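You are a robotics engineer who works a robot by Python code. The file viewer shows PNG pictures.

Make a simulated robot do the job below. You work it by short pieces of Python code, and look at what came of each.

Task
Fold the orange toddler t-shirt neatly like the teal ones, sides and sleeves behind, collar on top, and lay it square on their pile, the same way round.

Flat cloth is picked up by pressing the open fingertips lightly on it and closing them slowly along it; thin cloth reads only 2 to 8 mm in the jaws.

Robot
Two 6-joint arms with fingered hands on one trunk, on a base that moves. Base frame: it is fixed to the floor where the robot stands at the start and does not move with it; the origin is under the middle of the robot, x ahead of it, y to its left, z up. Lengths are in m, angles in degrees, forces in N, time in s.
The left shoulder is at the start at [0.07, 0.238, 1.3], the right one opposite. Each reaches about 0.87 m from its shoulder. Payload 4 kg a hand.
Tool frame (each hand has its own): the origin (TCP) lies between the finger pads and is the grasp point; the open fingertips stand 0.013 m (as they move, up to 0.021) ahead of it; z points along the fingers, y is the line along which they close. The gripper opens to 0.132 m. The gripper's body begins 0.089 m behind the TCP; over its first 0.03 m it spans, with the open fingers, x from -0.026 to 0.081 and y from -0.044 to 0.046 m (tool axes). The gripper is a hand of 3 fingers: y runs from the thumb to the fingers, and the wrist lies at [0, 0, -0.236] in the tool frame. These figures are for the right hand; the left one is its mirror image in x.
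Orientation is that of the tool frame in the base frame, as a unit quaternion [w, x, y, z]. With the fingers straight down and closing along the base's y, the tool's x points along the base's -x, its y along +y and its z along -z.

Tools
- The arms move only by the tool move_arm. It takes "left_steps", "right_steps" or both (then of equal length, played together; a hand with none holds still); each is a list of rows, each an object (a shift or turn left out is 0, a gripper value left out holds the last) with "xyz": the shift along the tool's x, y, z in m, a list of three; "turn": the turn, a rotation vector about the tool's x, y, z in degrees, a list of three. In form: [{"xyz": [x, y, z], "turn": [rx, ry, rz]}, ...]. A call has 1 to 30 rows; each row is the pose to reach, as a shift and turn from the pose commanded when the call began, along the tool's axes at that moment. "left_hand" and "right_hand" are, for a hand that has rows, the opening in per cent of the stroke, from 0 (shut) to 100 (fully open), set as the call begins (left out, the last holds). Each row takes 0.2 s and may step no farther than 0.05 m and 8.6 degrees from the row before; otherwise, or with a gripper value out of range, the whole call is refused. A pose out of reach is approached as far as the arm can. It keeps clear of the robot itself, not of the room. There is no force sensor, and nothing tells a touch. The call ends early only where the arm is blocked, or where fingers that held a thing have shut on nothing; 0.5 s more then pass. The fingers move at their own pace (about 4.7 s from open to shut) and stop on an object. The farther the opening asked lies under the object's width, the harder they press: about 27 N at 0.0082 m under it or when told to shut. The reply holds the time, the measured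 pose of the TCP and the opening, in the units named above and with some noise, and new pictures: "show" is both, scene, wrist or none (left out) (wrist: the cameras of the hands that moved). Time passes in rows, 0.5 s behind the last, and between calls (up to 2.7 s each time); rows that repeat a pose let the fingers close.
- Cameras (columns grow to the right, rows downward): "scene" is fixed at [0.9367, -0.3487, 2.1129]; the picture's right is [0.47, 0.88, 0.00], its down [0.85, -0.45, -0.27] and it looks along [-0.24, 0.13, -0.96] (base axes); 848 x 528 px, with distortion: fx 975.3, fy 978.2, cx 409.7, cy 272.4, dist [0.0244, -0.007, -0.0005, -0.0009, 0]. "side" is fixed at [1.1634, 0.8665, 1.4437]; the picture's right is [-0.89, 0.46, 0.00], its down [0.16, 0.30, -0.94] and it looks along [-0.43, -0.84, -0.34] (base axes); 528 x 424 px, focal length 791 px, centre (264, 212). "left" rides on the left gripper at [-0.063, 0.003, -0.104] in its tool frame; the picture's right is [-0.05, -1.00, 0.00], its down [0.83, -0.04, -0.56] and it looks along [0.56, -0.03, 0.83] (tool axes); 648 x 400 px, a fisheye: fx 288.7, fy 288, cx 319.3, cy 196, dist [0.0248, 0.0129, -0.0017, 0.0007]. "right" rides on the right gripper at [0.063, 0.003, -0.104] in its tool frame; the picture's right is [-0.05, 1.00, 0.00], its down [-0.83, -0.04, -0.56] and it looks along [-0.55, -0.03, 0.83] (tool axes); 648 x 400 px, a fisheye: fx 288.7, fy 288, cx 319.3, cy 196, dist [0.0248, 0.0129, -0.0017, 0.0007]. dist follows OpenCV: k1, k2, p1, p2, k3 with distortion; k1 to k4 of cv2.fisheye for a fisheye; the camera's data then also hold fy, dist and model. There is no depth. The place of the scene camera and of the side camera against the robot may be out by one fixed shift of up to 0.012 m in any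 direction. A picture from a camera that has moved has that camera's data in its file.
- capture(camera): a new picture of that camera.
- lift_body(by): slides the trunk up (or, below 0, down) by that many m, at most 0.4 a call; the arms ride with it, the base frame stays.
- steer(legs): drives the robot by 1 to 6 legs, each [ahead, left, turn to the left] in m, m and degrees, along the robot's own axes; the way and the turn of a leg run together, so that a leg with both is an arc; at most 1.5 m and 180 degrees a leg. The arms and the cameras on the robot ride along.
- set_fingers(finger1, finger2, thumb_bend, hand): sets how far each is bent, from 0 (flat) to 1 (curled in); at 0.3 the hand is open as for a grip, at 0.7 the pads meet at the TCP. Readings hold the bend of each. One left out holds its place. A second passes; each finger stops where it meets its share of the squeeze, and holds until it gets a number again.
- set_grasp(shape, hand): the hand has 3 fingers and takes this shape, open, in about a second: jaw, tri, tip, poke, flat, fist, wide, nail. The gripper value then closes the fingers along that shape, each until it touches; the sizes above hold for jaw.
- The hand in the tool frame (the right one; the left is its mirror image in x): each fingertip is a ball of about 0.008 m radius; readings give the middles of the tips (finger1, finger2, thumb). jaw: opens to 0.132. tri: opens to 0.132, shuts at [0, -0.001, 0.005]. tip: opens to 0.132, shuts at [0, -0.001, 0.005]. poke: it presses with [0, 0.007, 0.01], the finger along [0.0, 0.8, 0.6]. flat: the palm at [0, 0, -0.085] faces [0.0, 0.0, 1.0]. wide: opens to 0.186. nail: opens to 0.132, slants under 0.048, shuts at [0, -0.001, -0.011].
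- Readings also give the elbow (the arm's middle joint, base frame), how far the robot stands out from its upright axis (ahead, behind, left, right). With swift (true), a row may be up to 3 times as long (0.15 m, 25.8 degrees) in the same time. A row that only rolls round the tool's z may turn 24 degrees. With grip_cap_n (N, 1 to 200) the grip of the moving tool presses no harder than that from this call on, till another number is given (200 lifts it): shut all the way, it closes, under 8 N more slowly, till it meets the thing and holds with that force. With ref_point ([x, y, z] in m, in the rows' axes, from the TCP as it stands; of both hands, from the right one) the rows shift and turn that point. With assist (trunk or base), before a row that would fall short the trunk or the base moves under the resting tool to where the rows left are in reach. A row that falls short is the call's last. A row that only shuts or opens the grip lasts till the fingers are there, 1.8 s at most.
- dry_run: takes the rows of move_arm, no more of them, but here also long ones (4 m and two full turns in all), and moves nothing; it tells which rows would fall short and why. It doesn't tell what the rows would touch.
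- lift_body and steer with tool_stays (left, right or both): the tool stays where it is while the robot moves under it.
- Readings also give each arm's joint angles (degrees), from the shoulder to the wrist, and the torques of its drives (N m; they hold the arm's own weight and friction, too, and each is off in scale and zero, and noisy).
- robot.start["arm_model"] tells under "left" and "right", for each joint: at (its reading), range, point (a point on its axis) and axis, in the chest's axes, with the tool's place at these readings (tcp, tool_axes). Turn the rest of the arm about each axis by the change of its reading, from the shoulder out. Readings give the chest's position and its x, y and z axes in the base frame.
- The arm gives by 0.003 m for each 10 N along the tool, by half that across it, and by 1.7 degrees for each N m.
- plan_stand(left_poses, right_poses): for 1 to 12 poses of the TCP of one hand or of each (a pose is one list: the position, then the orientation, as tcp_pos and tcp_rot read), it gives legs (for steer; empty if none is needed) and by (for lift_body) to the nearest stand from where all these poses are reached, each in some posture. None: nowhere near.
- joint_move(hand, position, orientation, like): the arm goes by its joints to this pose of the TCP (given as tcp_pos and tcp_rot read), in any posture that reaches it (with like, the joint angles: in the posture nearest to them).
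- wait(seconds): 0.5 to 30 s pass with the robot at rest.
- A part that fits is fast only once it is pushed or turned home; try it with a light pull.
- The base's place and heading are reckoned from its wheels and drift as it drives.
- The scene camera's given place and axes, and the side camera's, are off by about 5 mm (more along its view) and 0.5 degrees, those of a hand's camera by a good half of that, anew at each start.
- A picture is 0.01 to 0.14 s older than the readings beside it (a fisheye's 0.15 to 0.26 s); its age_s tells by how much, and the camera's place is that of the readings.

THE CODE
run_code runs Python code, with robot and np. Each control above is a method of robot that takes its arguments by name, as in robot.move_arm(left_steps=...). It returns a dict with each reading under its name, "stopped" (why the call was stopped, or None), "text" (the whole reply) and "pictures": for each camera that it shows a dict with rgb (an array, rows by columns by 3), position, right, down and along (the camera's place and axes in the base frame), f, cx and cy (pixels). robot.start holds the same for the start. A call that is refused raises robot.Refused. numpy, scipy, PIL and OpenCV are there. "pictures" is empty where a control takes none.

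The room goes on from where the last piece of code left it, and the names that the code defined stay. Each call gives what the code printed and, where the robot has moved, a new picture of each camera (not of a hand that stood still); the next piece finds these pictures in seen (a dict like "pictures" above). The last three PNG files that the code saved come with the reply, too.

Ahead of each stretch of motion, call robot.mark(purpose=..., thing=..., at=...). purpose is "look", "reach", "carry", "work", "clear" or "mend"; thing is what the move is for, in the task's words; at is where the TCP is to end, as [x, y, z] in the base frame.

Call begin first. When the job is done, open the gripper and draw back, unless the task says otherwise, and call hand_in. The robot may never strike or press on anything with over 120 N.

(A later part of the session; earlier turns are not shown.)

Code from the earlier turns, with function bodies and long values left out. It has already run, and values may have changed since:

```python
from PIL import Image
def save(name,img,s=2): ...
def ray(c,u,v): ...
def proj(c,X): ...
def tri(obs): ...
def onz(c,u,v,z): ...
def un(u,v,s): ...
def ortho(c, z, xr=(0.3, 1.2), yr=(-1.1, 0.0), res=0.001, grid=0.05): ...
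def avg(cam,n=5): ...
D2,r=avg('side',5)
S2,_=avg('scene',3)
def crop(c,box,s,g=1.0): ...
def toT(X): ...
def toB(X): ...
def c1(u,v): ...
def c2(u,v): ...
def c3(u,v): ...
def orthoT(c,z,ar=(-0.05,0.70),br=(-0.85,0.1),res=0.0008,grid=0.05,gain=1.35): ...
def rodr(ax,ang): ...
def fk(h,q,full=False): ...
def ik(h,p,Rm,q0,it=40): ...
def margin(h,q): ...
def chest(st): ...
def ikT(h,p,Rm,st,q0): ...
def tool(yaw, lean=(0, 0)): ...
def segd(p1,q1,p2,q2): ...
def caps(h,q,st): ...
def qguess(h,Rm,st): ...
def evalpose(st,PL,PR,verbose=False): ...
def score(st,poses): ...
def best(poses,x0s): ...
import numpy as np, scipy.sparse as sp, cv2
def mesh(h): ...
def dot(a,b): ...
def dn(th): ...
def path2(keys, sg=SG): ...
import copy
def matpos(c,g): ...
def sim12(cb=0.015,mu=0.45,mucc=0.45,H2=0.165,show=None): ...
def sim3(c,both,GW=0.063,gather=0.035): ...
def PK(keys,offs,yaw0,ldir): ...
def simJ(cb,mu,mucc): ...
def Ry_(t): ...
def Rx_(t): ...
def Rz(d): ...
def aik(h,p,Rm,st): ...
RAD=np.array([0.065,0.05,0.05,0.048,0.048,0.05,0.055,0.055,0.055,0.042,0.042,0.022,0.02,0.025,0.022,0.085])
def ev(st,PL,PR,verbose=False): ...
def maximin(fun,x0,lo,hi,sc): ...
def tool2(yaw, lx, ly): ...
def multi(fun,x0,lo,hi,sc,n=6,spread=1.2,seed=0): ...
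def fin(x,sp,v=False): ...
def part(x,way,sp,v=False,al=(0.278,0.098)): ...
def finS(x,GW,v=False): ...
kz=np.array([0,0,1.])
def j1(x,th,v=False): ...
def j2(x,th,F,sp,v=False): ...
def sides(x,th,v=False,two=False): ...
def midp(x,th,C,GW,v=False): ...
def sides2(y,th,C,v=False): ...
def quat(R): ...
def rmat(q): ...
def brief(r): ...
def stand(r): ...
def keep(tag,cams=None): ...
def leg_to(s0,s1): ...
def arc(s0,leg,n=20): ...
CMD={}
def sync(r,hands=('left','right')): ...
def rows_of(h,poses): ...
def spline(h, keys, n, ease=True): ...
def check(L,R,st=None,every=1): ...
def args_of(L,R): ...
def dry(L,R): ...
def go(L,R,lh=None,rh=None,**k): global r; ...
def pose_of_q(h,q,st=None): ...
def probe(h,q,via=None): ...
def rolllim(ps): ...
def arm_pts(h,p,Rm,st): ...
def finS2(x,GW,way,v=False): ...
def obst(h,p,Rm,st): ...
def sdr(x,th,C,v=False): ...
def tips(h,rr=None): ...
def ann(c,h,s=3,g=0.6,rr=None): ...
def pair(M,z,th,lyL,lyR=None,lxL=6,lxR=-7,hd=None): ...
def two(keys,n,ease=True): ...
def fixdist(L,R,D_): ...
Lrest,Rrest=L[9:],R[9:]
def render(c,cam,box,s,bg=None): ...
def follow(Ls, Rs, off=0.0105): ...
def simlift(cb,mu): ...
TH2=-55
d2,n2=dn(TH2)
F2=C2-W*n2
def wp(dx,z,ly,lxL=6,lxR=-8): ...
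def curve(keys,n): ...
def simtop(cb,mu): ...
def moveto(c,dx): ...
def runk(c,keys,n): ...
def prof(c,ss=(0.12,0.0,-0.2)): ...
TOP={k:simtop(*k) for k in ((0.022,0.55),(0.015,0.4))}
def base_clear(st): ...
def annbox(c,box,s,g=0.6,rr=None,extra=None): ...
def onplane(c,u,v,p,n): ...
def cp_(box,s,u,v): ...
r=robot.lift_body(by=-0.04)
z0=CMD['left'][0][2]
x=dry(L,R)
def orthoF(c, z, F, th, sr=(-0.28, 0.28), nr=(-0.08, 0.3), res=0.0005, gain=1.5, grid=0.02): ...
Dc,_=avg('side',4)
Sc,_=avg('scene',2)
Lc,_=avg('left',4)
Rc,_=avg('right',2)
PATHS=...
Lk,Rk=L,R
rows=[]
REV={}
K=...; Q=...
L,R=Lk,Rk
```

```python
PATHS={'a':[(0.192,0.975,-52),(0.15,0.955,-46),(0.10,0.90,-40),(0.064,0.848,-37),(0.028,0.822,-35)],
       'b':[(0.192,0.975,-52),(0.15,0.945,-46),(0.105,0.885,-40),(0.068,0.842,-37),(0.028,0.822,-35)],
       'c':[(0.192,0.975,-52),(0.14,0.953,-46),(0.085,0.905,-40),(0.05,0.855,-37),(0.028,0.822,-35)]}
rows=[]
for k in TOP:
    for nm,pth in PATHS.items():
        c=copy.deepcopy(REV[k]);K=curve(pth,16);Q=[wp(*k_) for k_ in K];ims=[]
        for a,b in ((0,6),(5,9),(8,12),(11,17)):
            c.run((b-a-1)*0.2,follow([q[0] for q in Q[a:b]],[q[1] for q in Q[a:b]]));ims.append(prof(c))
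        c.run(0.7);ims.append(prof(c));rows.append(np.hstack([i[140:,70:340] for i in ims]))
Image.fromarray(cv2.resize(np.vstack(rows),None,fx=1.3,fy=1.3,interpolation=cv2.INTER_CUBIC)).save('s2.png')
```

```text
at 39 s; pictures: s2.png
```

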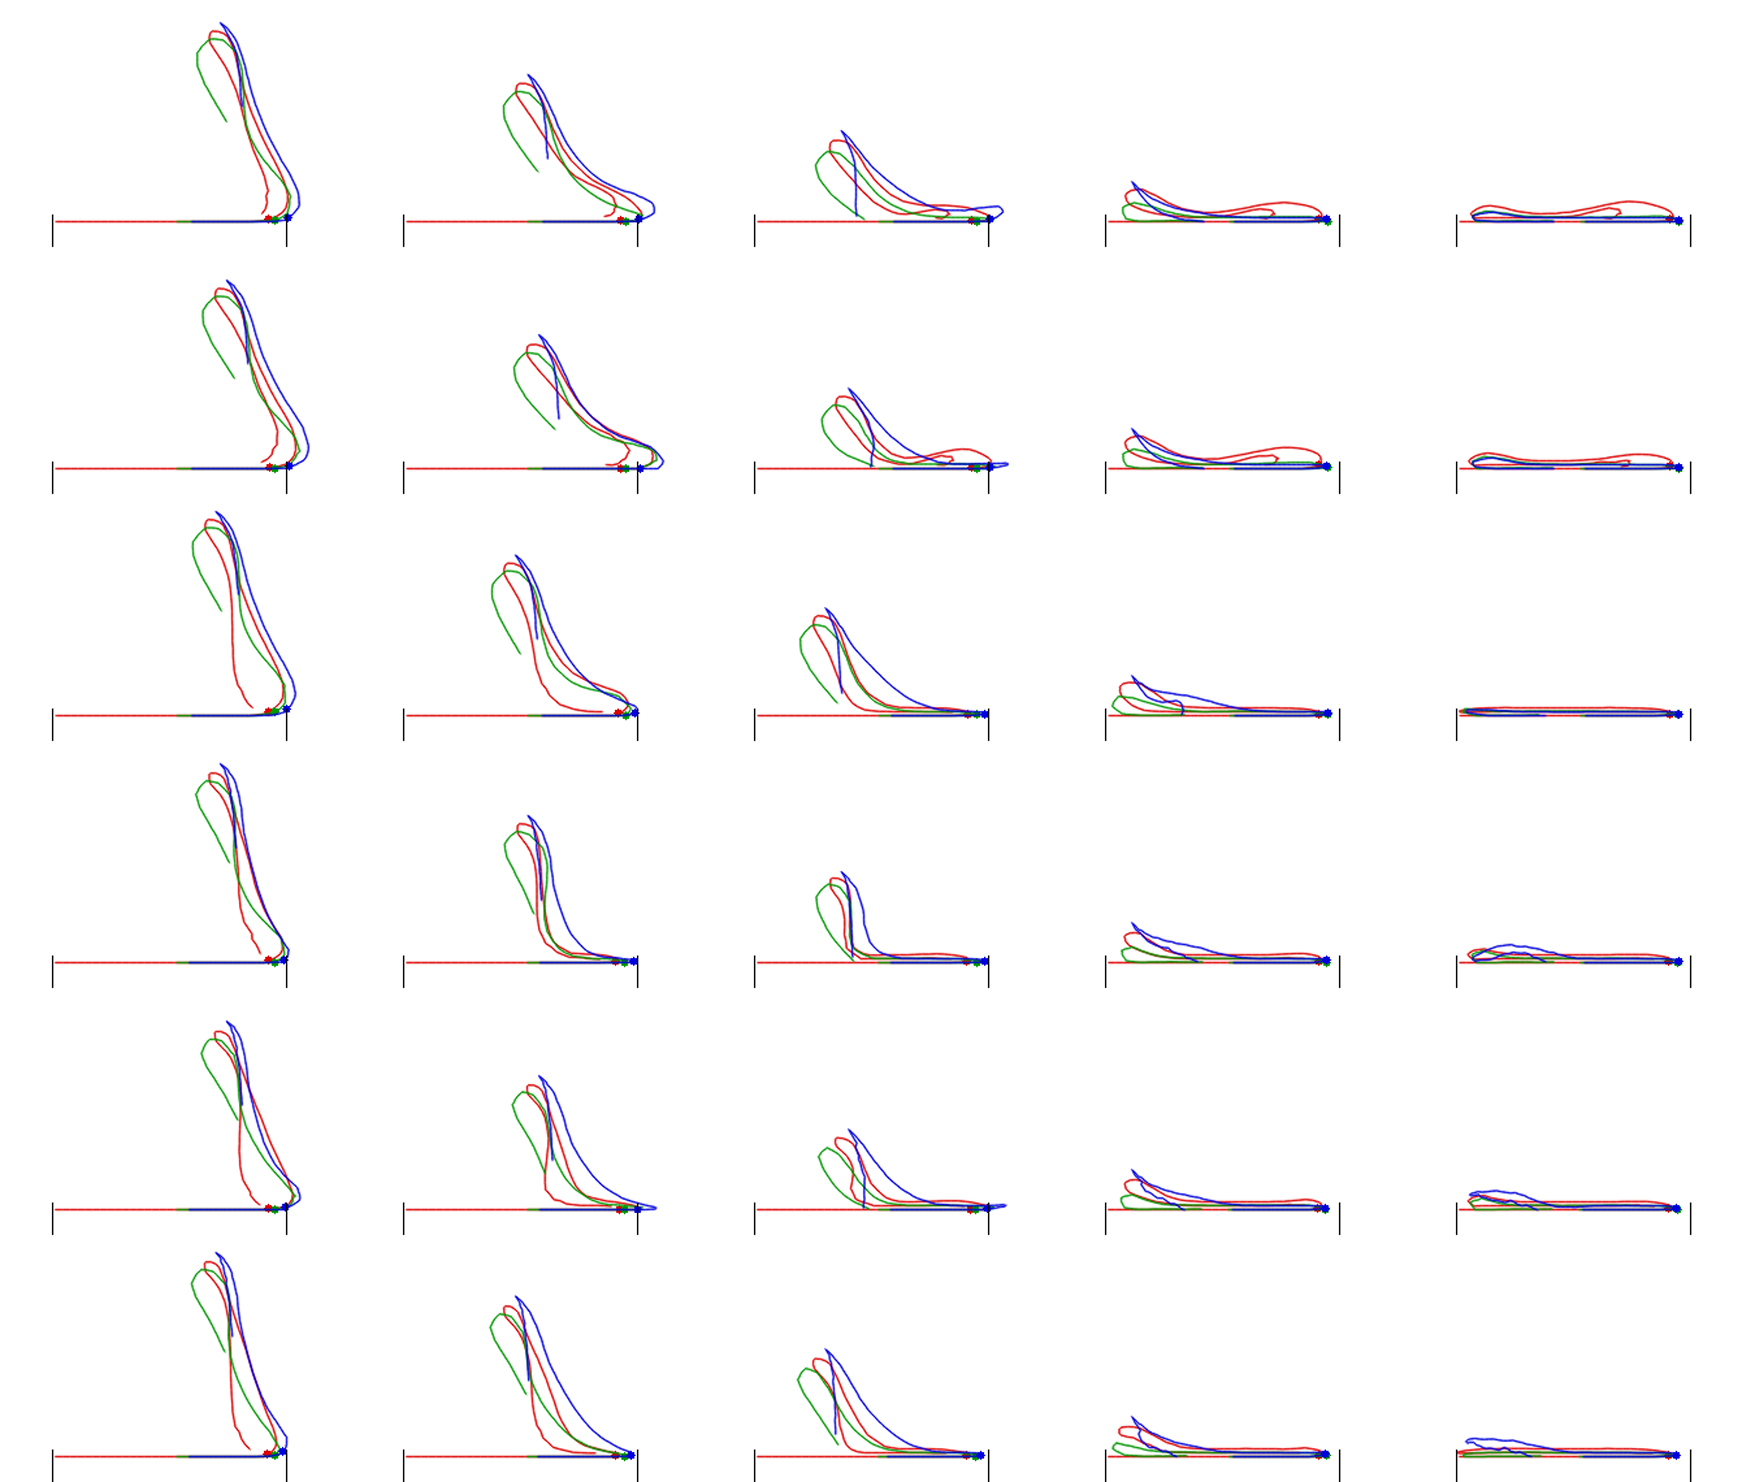

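```python
K=curve([(0.192,0.975,-52),(0.145,0.957,-46),(0.10,0.907,-40),(0.07,0.852,-37),(0.034,0.823,-35)],18)[1:]
Q=[wp(*k,lxL=7) for k in K];L=[q[0] for q in Q];R=[q[1] for q in Q];print(K[8])
w=check(L,R,every=5);x=dry(L,R);print(min(obst('left',*p,stand(r)) for p in L),min(obst('right',*p,stand(r)) for p in R))
robot.mark(purpose='work',thing='orange toddler t-shirt',at=toB(R[-1][0]).tolist())
if x['text'].startswith('every'): go(L[:9],R[:9])
```

```text
[  0.1025   0.9105 -40.282 ]
  L [ 49.  -2.  43.   7. -41.  -4.] R [ 53.  -2.  37.  11. -39.  -9.] jm 6.8 arm 0.239 wall 0.379 base 0.045
  L [ 40.  -2.  58.   5. -54.  -2.] R [ 42.  -2.  54.   8. -53.  -6.] jm 20.9 arm 0.239 wall 0.421 base 0.045
  L [ 33.  -2.  61.   5. -56.  -2.] R [ 35.  -2.  57.   8. -55.  -6.] jm 17.8 arm 0.239 wall 0.456 base 0.045
  L [ 27.  -2.  63.   5. -54.  -2.] R [ 29.  -2.  59.   8. -53.  -6.] jm 14.8 arm 0.239 wall 0.488 base 0.045
  L [ 25.  -2.  65.   5. -55.  -2.] R [ 27.  -2.  62.   8. -54.  -6.] jm 13.6 arm 0.239 wall 0.499 base 0.045
left max step 0.016 m 1.5 deg
right max step 0.016 m 1.5 deg
worst 6.8
every row is in reach
left fingertips at the last pose, as now bent (base frame): [[0.859, -0.282, 0.821], [0.882, -0.274, 0.821], [0.865, -0.264, 0.813]]
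right fingertips at the last pose, as now bent (base frame): [[0.538, -0.42, 0.82], [0.517, -0.432, 0.818], [0.522, -0.415, 0.813]]
0.006047312134887163 0.2311704458385349
left cmd [ 0.4177 -0.1324  0.9105] err mm [-0.3 -0.2 -1. ] rot err [ 0.1   0.11 -0.15]
right cmd [ 0.1105 -0.3475  0.9105] err mm [-0.7 -0.2 -1. ] rot err [-0.06  0.18 -0.14]
t 42.1 stopped None
left T [ 0.4174 -0.1326  0.9095] gap 0.0009 q [34.1, -2.0, 0.0, 64.1, 5.0, -57.8, -2.0] 
    tq [14.91, -0.16, 0.31, 6.5, 0.18, 0.4, -0.1] tips [[-0.0119, 0.0056, 0.007], [0.0122, 0.0087, 0.0054], [0.0003, -0.0117, 0.0047]] bend [0.7, 0.7, 0.68]
right T [ 0.1098 -0.3477  0.9095] gap 0.0 q [35.8, -2.4, 0.0, 61.1, 7.6, -56.7, -5.3] 
    tq [17.36, -0.05, 0.18, 6.12, 0.23, 0.74, 0.01] tips [[0.0118, 0.0029, 0.0058], [-0.0115, 0.0035, 0.0054], [-0.0003, -0.0105, 0.0042]] bend [0.71, 0.71, 0.7]
stand [ -0.161   0.381 -56.077   1.323] out [0.78, 0.27, 0.29, 0.3]
at 42 s; pictures: scene, right, left, side
```

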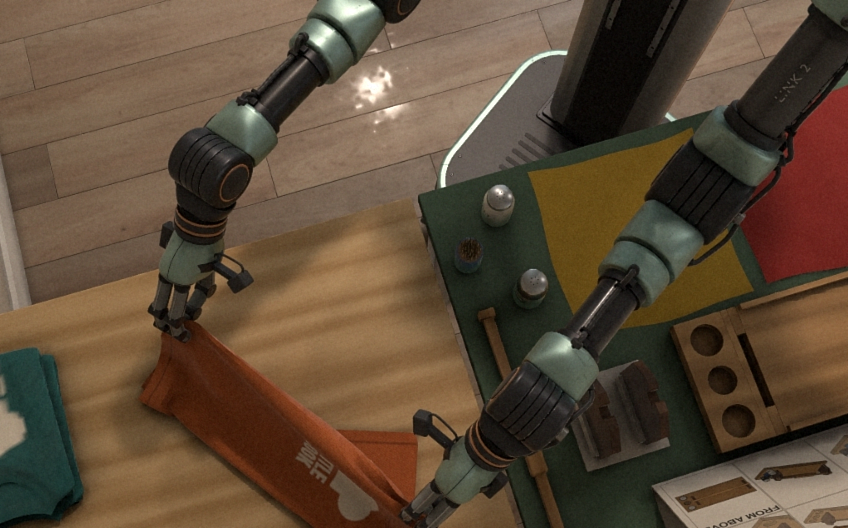

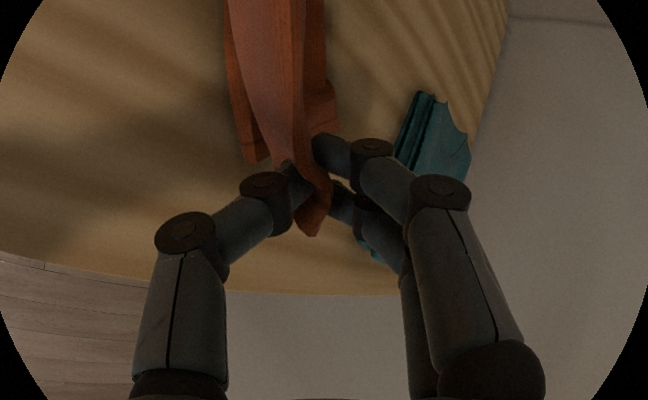

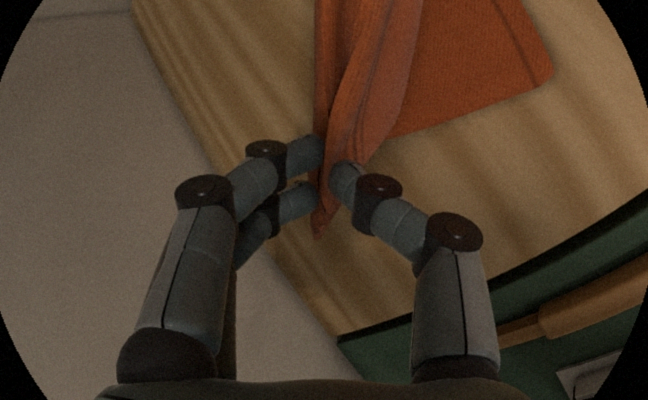

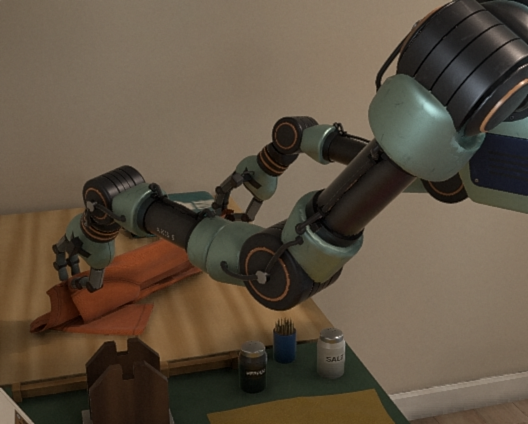

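```python
keep('half back')
Dc,_=avg('side',4);Sc,_=avg('scene',2)
Image.fromarray(annbox(Dc,(10,200,250,350),7)).save('d1.png')
Image.fromarray(np.hstack([crop(S2,(540,340,690,490),6,0.6),crop(D2,(60,274,210,424),6,0.6)])).save('d2.png')
Image.fromarray(orthoF(Sc,0.799,F2,TH2)).save('d3.png')
```

```text
at 42 s; pictures: d1.png, d2.png, d3.png
```

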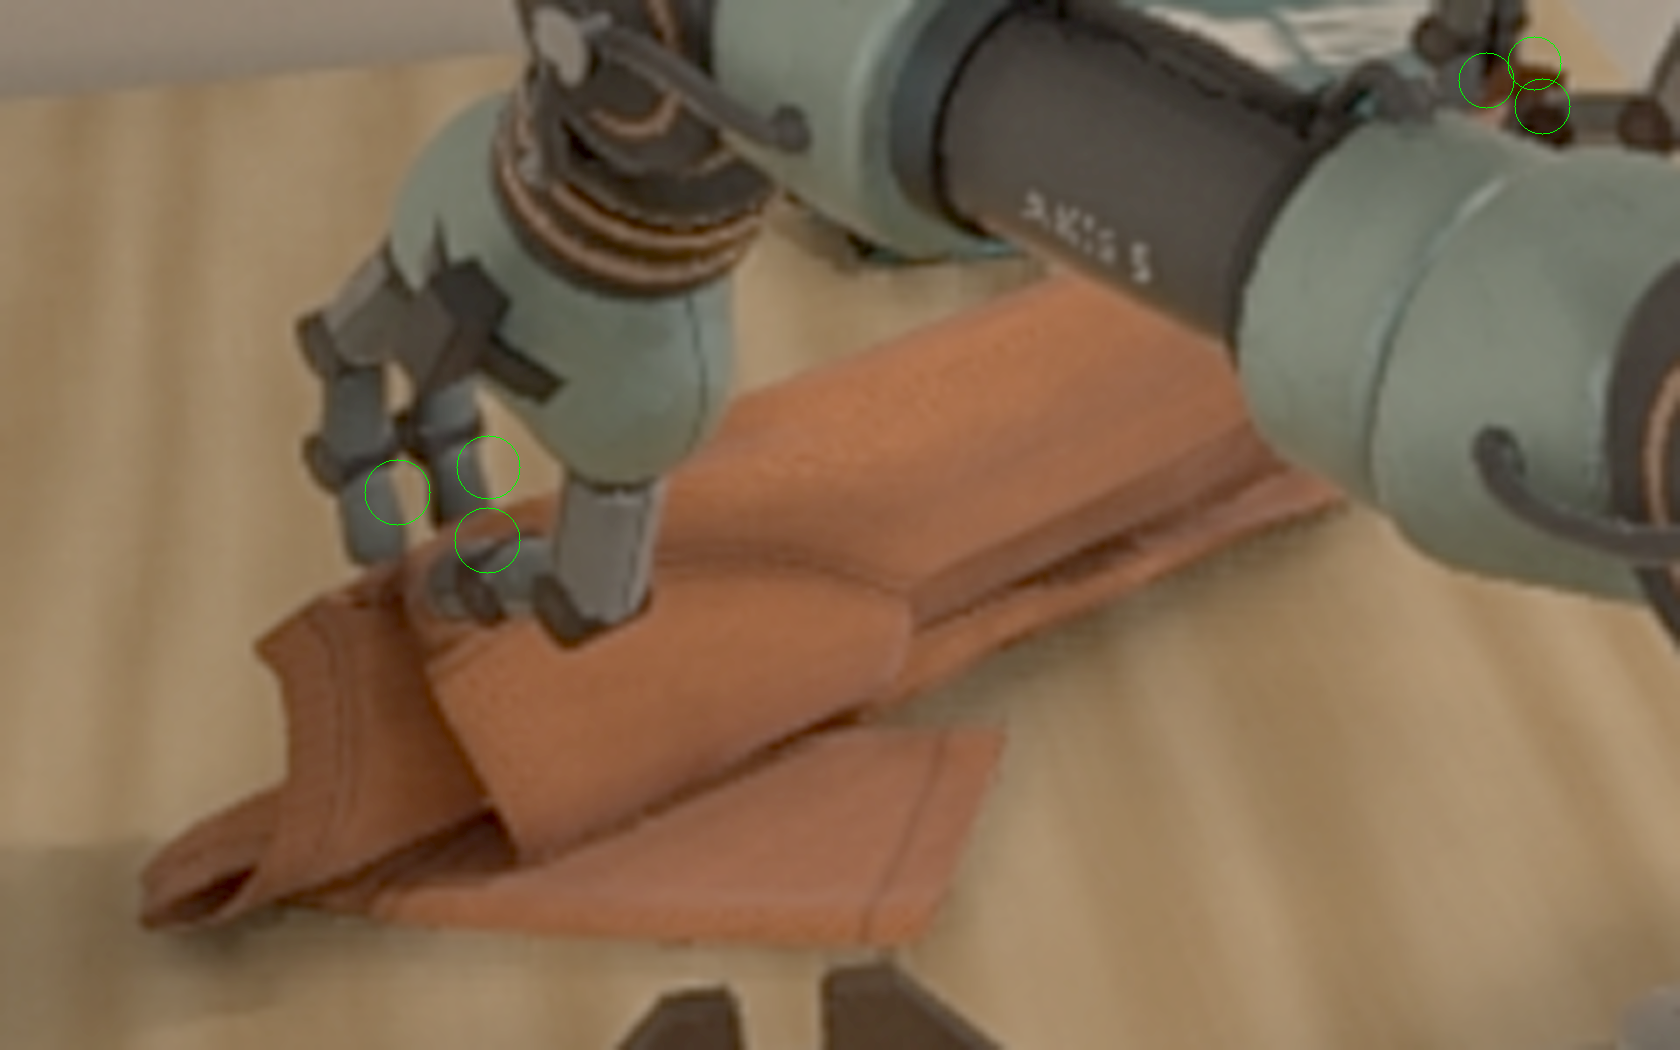

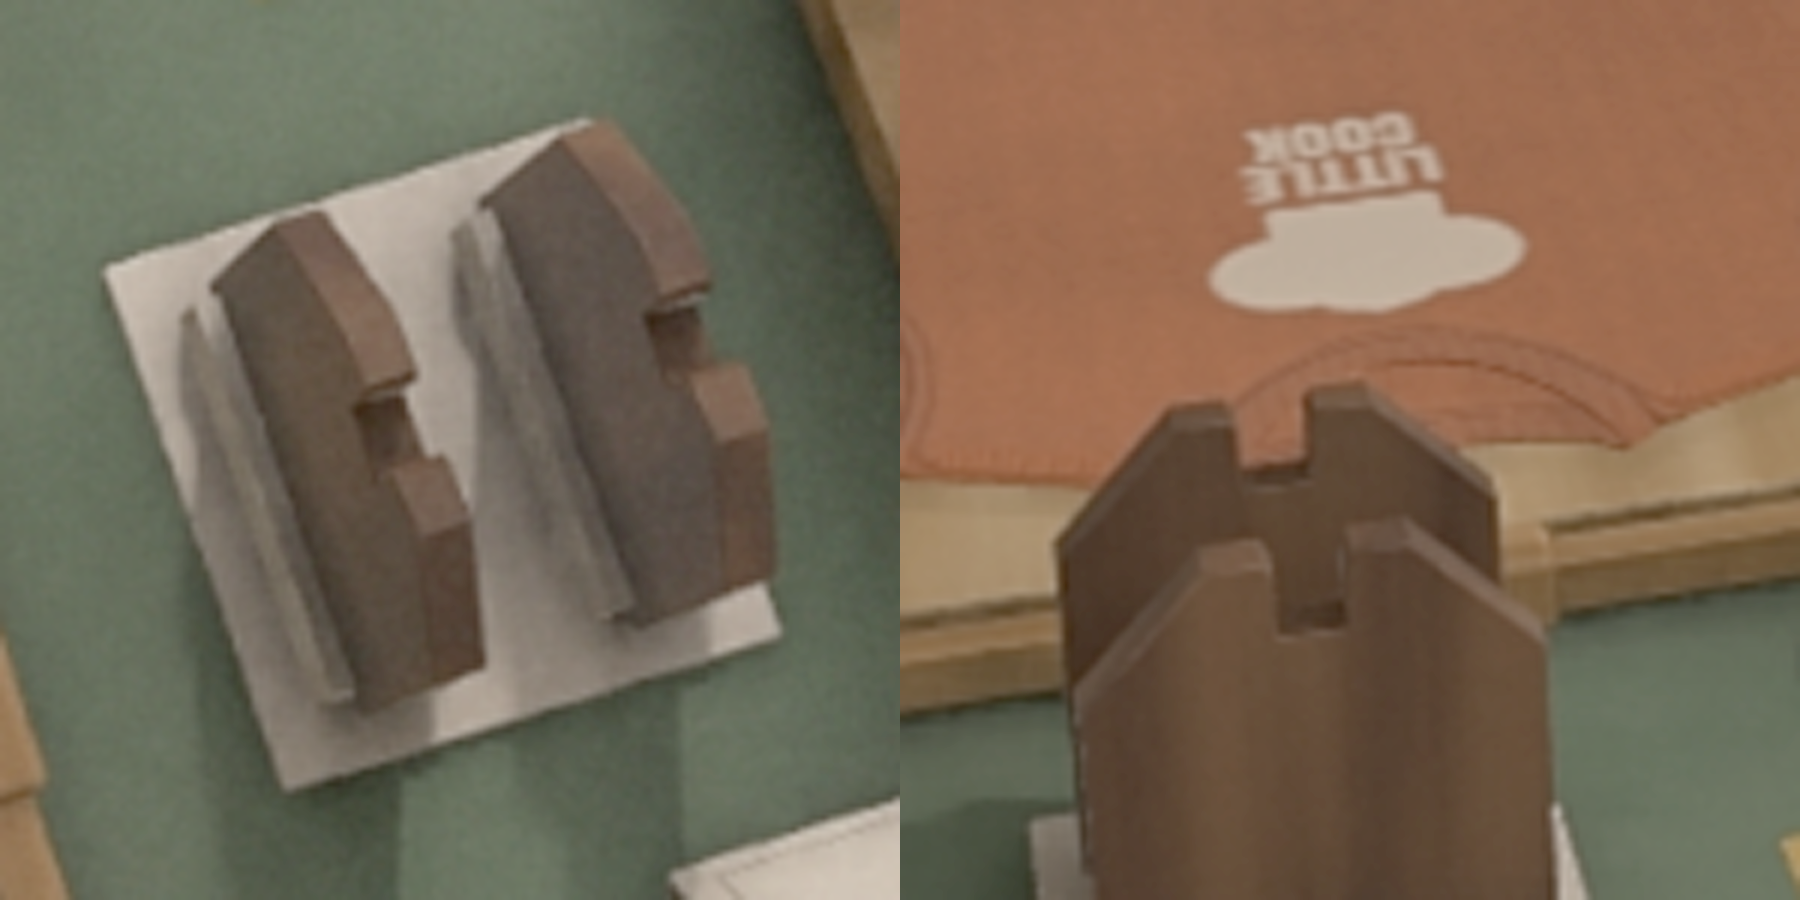

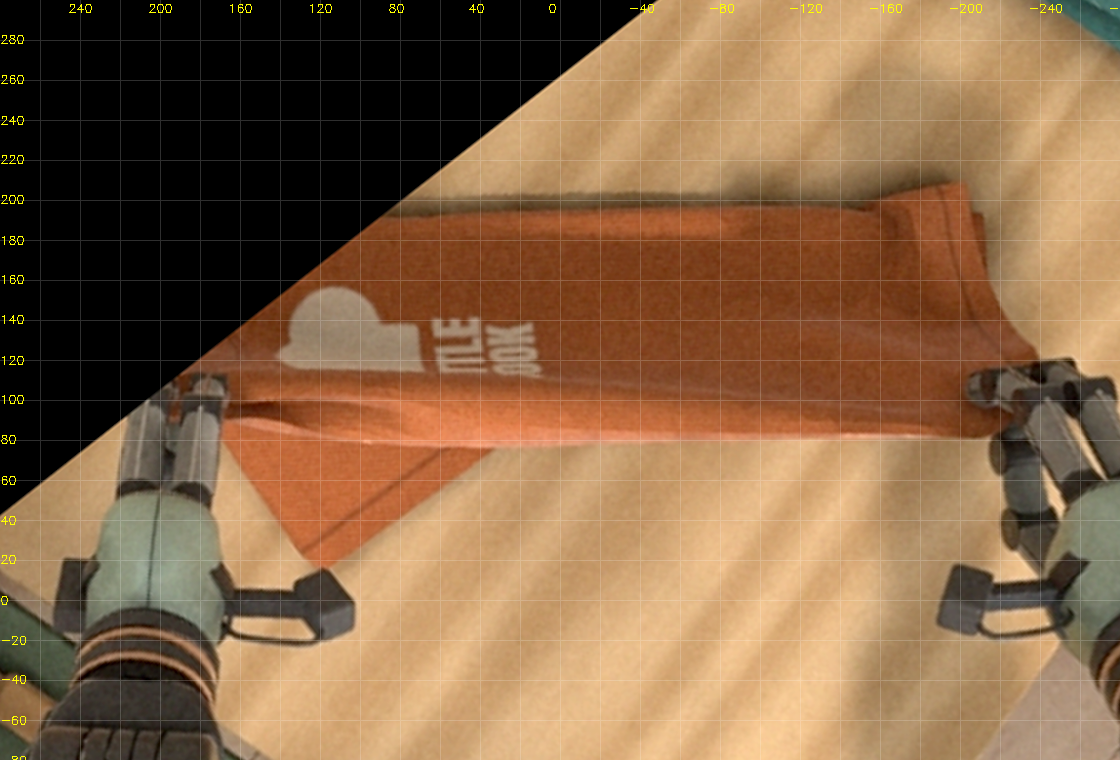

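```python
SP=[]
for a,b in (((390,384),(412,392)),((300,220),(588,490)),((680,292),(452,530)),((585,128),(635,635)),((455,680),(160,540))):
    X,e=tri([(S2,*cp_((540,340),6,*a)),(D2,*cp_((60,274),6,*b))]);SP.append(toT(X)+[-0.003,-0.008,0.006]);print(SP[-1],e)
cl=[]
for p in L[9:]:
    q,m,pts_=arm_pts('left',*p,stand(r));cl.append((np.linalg.norm(pts_[:,None]-np.array(SP)[None],axis=2)-RAD[:,None]).min())
print(np.round(cl,3))
if min(cl)>0.025: go(L[9:],R[9:])
```

```text
[0.363 0.129 0.923] [0.0018, 0.0018]
[0.3237 0.1298 0.8923] [0.0007, 0.0007]
[0.3622 0.1922 0.9236] [0.0021, 0.0021]
[0.323  0.1941 0.8926] [0.0004, 0.0004]
[0.4213 0.1277 0.8937] [0.0025, 0.0025]
[0.124 0.116 0.105 0.095 0.086 0.077 0.069 0.063 0.058]
left cmd [ 0.3784 -0.0763  0.823 ] err mm [-0.  -0.6 -0.6] rot err [-0.06  0.18 -0.16]
right cmd [ 0.0712 -0.2914  0.823 ] err mm [-0.1 -0.9 -0.4] rot err [-0.07  0.28 -0.11]
t 44.7 stopped None
left T [ 0.3784 -0.0769  0.8224] gap 0.0009 q [23.4, -2.2, 0.0, 67.4, 4.8, -55.7, -2.2] 
    tq [12.35, -0.56, 0.39, 6.14, 0.16, 0.23, -0.11] tips [[-0.0119, 0.0056, 0.007], [0.0122, 0.0087, 0.0054], [0.0003, -0.0117, 0.0047]] bend [0.7, 0.7, 0.68]
right T [ 0.0711 -0.2923  0.8226] gap 0.0 q [25.3, -2.3, 0.0, 64.5, 8.0, -55.1, -6.0] 
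    tq [14.37, -0.03, 0.21, 5.79, 0.21, 0.4, 0.06] tips [[0.0118, 0.0029, 0.0058], [-0.0115, 0.0035, 0.0054], [-0.0003, -0.0105, 0.0042]] bend [0.71, 0.71, 0.7]
stand [ -0.161   0.381 -56.077   1.323] out [0.71, 0.27, 0.3, 0.3]
at 45 s; pictures: scene, right, left, side
```

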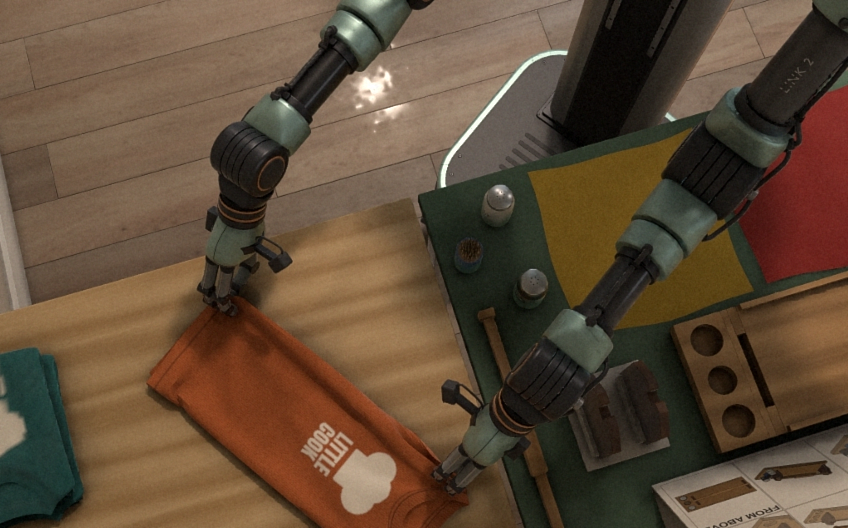

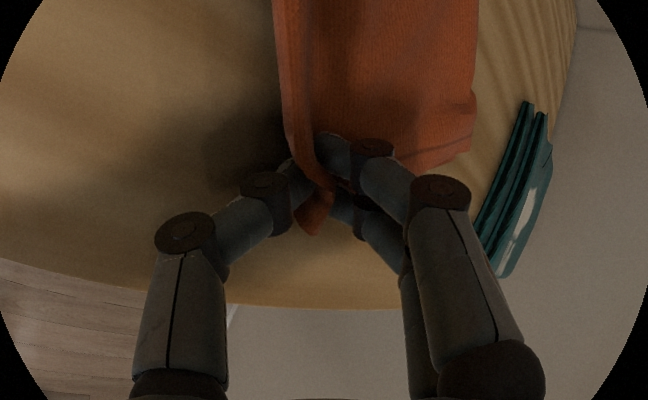

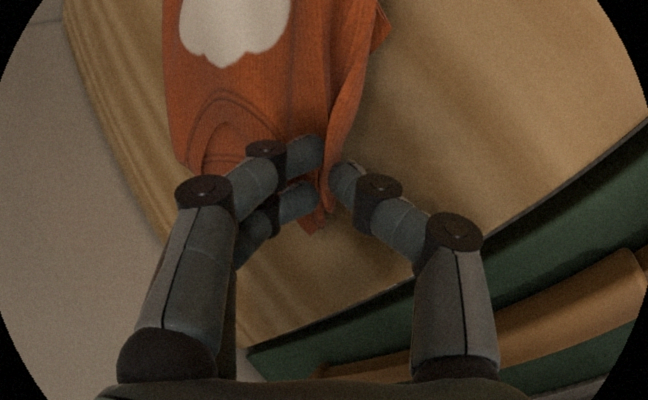

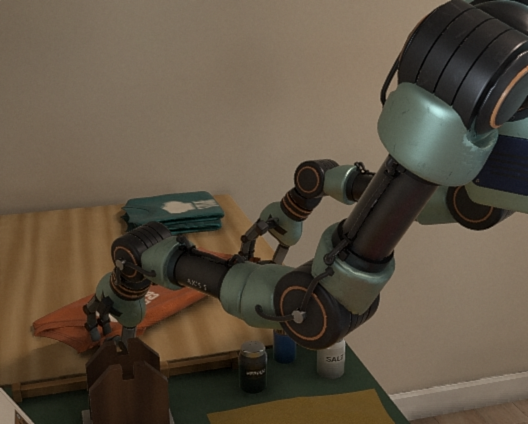

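```python
keep('laid')
Dc,_=avg('side',4);Sc,_=avg('scene',3);Lc,_=avg('left',4);Rc,_=avg('right',2)
Image.fromarray(annbox(Dc,(10,230,290,370),6)).save('d1.png')
Image.fromarray(np.vstack([orthoF(Sc,0.806,F2,TH2,nr=(-0.04,0.24),res=0.0004),np.hstack([orthoF(Lc,0.810,F2,TH2,sr=(0,0.28),nr=(-0.04,0.24),gain=2,res=0.0004),orthoF(Rc,0.810,F2,TH2,sr=(-0.28,0),nr=(-0.04,0.24),gain=2,res=0.0004)])[:,:1400]])).save('d2.png')
Image.fromarray(np.hstack([crop(Lc,(150,0,450,260),3,0.5),crop(Rc,(220,0,520,260),3,0.5)])).save('d3.png')
```

```text
at 45 s; pictures: d1.png, d2.png, d3.png
```

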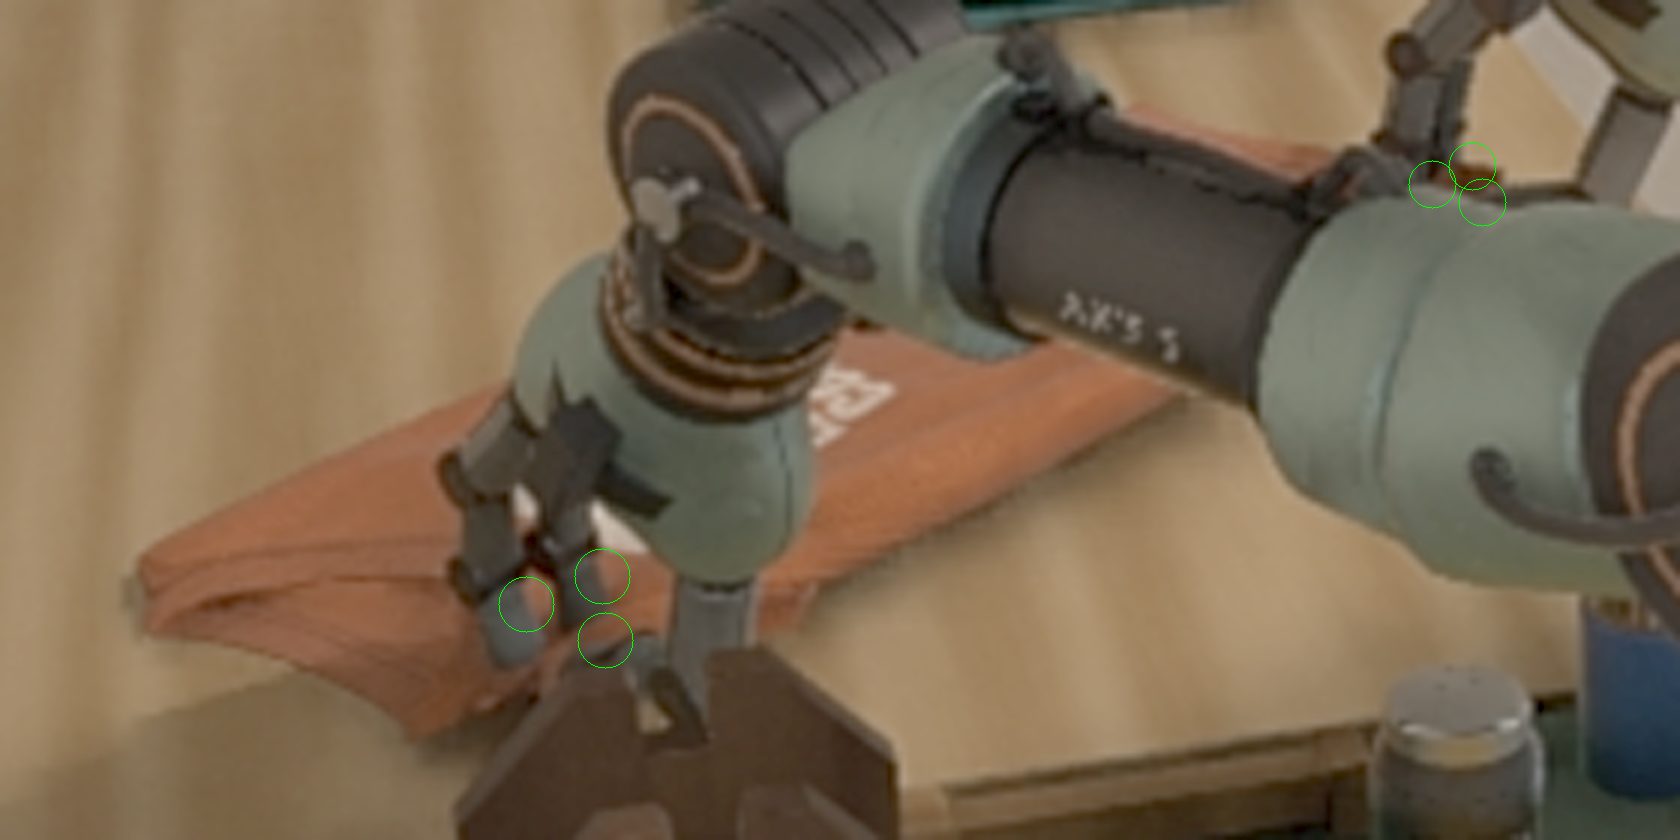

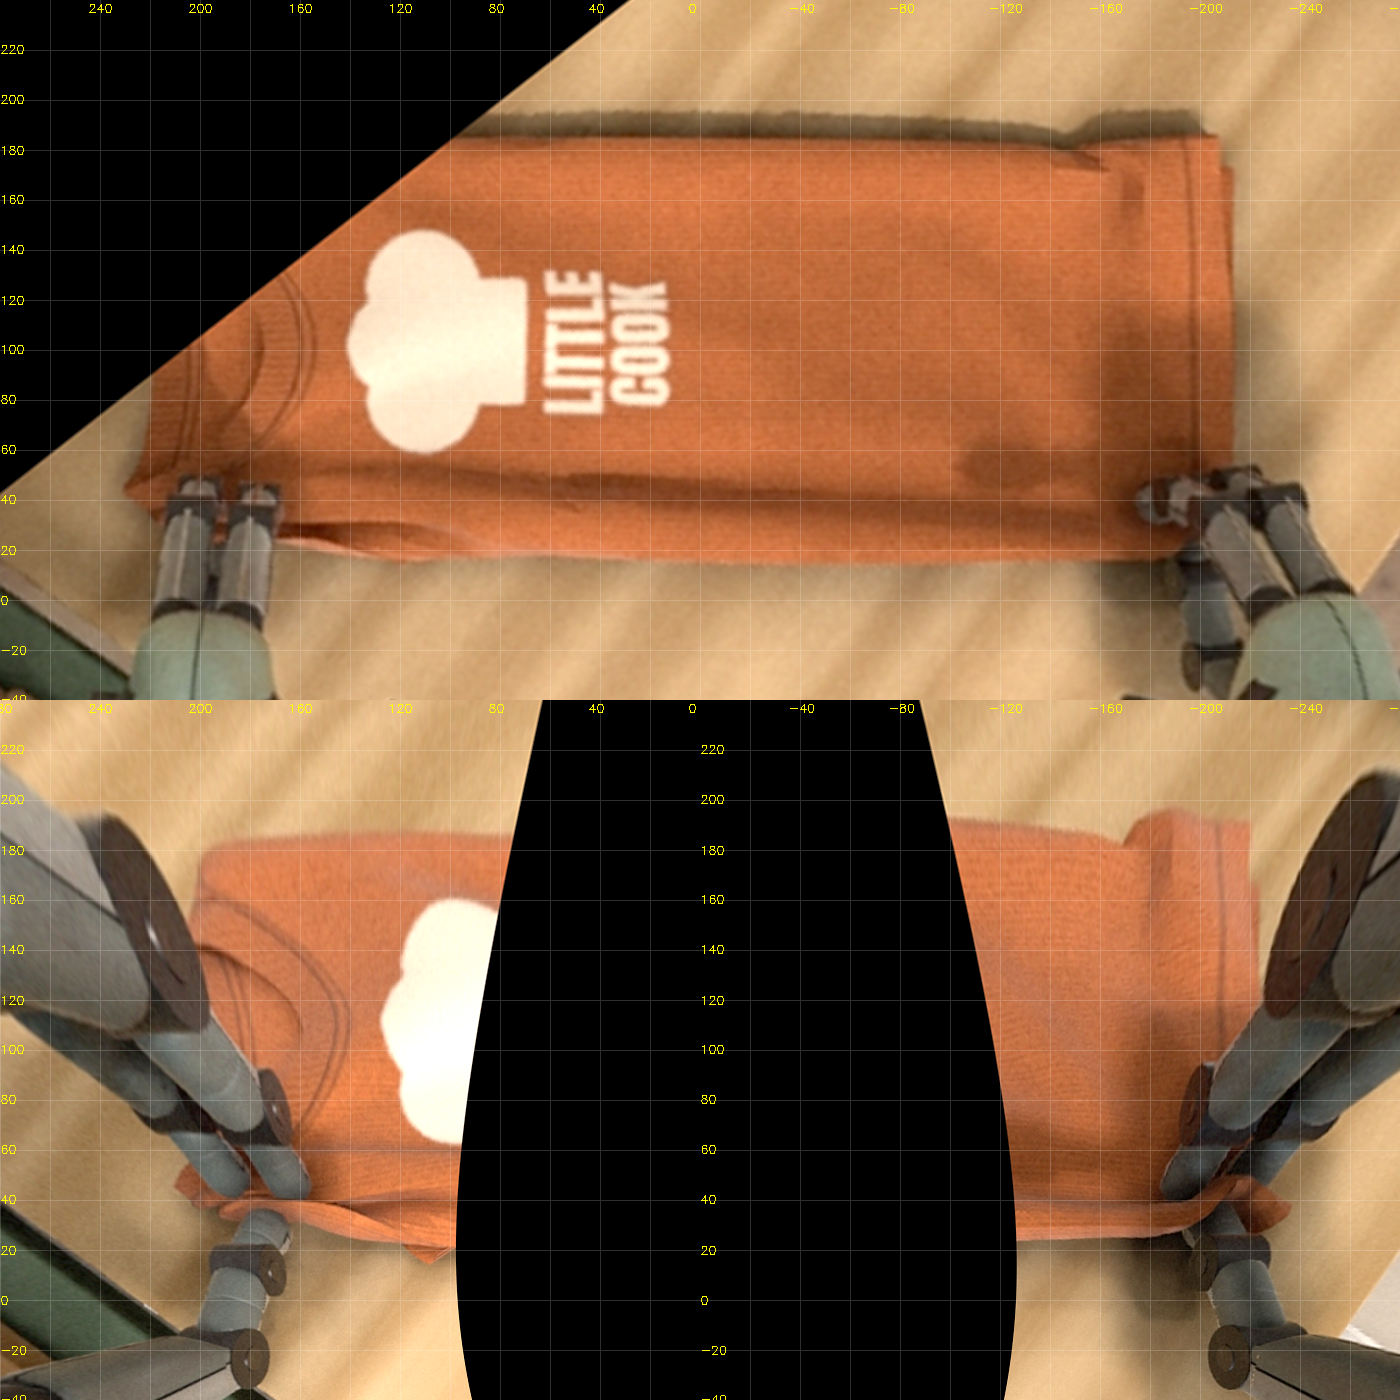

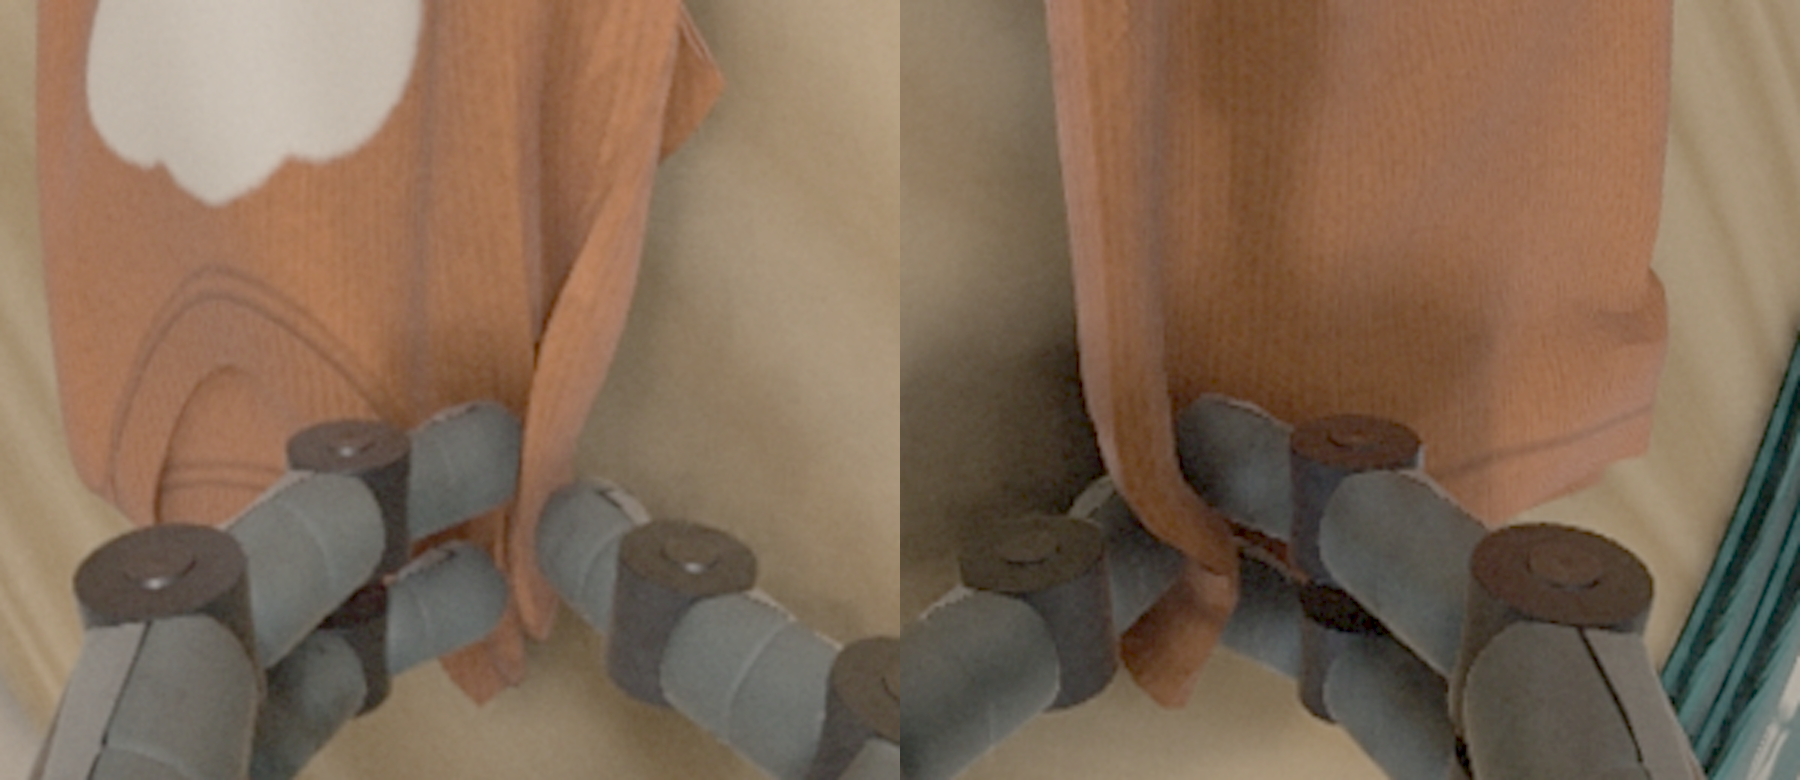

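```python
CM=F2+0.097*n2+0.001*d2;print(CM)
def midposes(C,th,GW,ll,lr,z=0.818,rl=0,rr=0):
    d,n=dn(th);return (C-GW*n+z*kz,tool2(270+th,-ll,rl)),(C+GW*n+z*kz,tool2(90+th,-lr,rr))
def midq(y,GW,ll,lr,v=False):
    st=y[:4];o=[[base_clear(st)*150,(-0.12-st[0])*400]]
    for z in (0.818,0.88): o.append(ev(st,*midposes(CM,TH2,GW,ll,lr,z),v))
    return np.concatenate([np.delete(x_,12) if len(x_)==14 else x_ for x_ in o])
for GW in (0.05,0.056):
  for ll,lr in ((12,12),(16,8),(16,12),(20,8),(10,10)):
    s,y=multi(lambda y:midq(y,GW,ll,lr),[-0.31,-0.45,18,1.25],[-0.6,-0.6,-20,1.0],[0,0.3,60,1.48],[.03,.04,6,.06],n=3)
    print(GW,ll,lr,round(s,1),y.round(3));ev(y,*midposes(CM,TH2,GW,ll,lr),True)
```

```text
[ 0.2728 -0.2272  0.    ]
0.05 12 12 3.6 [-0.307 -0.47  20.023  1.199]
  L [  41.  -14.   66.    1. -103. -156.] R [ 59. -17.  32.   4. -92.  -1.] jm 3.6 arm 0.010 wall 0.050 base 0.024
0.05 16 8 4.4 [-0.318 -0.464 20.56   1.182]
  L [  42.  -14.   66.    5. -102. -156.] R [ 60. -17.  33.  -0. -95.   0.] jm 4.4 arm 0.010 wall 0.057 base 0.029
0.05 16 12 4.6 [-0.31  -0.464 20.014  1.196]
  L [  40.  -13.   68.    5. -102. -156.] R [ 59. -16.  33.   4. -93.  -1.] jm 4.6 arm 0.018 wall 0.056 base 0.030
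0.05 20 8 5.4 [-0.321 -0.458 20.517  1.177]
  L [  42.  -13.   67.    9. -102. -155.] R [ 60. -16.  35.   0. -96.  -0.] jm 5.4 arm 0.018 wall 0.064 base 0.036
0.05 10 10 3.1 [-0.309 -0.473 20.278  1.193]
  L [  42.  -14.   64.   -1. -103. -156.] R [ 60. -17.  31.   2. -92.   0.] jm 3.1 arm 0.002 wall 0.048 base 0.021
0.056 12 12 3.9 [-0.303 -0.469 19.915  1.209]
  L [  39.  -13.   68.    1. -102. -157.] R [ 58. -16.  32.   4. -91.  -1.] jm 3.9 arm 0.022 wall 0.051 base 0.026
0.056 16 8 4.7 [-0.315 -0.462 20.488  1.192]
  L [  41.  -13.   67.    5. -102. -156.] R [ 59. -16.  34.  -0. -94.  -1.] jm 4.7 arm 0.022 wall 0.059 base 0.031
0.056 16 12 4.8 [-0.307 -0.463 19.902  1.206]
  L [  38.  -12.   69.    5. -102. -157.] R [ 57. -16.  34.   4. -93.  -2.] jm 4.8 arm 0.030 wall 0.057 base 0.032
0.056 20 8 5.7 [-0.319 -0.456 20.444  1.188]
  L [  40.  -12.   68.    9. -101. -156.] R [ 59. -16.  35.   0. -95.  -1.] jm 5.7 arm 0.030 wall 0.065 base 0.038
0.056 10 10 3.4 [-0.306 -0.472 20.199  1.203]
  L [  41.  -14.   65.   -1. -103. -157.] R [ 59. -17.  32.   2. -92.  -0.] jm 3.4 arm 0.014 wall 0.049 base 0.023
at 45 s; pictures: none, as the robot has not moved
```

```python
def remap(p,st_from,st_to):
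    c0,R0=chest(st_from);c1,R1=chest(st_to);return (R1@R0.T@(p[0]-c0)+c1,R1@R0.T@p[1])
def dryat(st,seq,show=True):
    # seq: list of (left pose,right pose) meant for stand st; tried from the present pose over a safe way in
    now=stand(r);Ls=[];Rs=[]
    f0=seq[0];lat=Rz(st[2])[:,1]
    cur=[remap(CMD[h],now,st) for h in ('left','right')]
    pre=(f0[0][0]+lat*0.08,f0[0][1]),(f0[1][0]-lat*0.08,f0[1][1])
    ql=aik('left',*cur[0],st)[0];qt=aik('left',*pre[0],st)[0];qr=aik('right',*cur[1],st)[0];qs=aik('right',*pre[1],st)[0]
    for u in (0.33,0.66,1): Ls.append(pose_of_q('left',ql+(qt-ql)*u));Rs.append(pose_of_q('right',qr+(qs-qr)*u))
    Ls+=[remap(p[0],st,now) for p in seq];Rs+=[remap(p[1],st,now) for p in seq]
    tx=robot.dry_run(**args_of(Ls,Rs))['text'];tx=' | '.join(l for l in tx.split('\n') if 'fingertips' not in l)
    if show: print('   ',tx[:420])
    return tx
for GW,ll,lr,st in ((0.05,10,10,(-0.309,-0.473,20.3,1.193)),(0.05,12,12,(-0.307,-0.47,20,1.199)),(0.05,16,8,(-0.318,-0.464,20.56,1.182)),(0.05,16,12,(-0.31,-0.464,20,1.196)),(0.056,16,8,(-0.315,-0.462,20.5,1.192)),(0.044,18,12,(-0.31,-0.464,20,1.196))):
    print(GW,ll,lr);dryat(st,[midposes(CM,TH2,GW,ll,lr)])
def finposes(a,z,GW,ll,lr,l1,l2,bc=-0.623,th=-88):
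    d,n=dn(th);M=np.array([a,bc,z]);return (M-GW*n,tool2(270+th,-ll,l1)),(M+GW*n,tool2(90+th,-lr,-l2))
st=(-0.544,-0.444,-13,1.347)
dryat(st,[finposes(a,z,0.05,23.5,4.7,l1,l2) for (a,z),l1,l2 in zip(((0.27,1.05),(0.185,0.96),(0.095,0.85)),(39,17.4,5),(60,41,20))])
```

```text
0.05 10 10
    every row is in reach
0.05 12 12
    every row is in reach
0.05 16 8
    every row is in reach
0.05 16 12
    every row is in reach
0.056 16 8
    every row is in reach
0.044 18 12
    every row is in reach
    every row is in reach
at 45 s; pictures: scene, side
```

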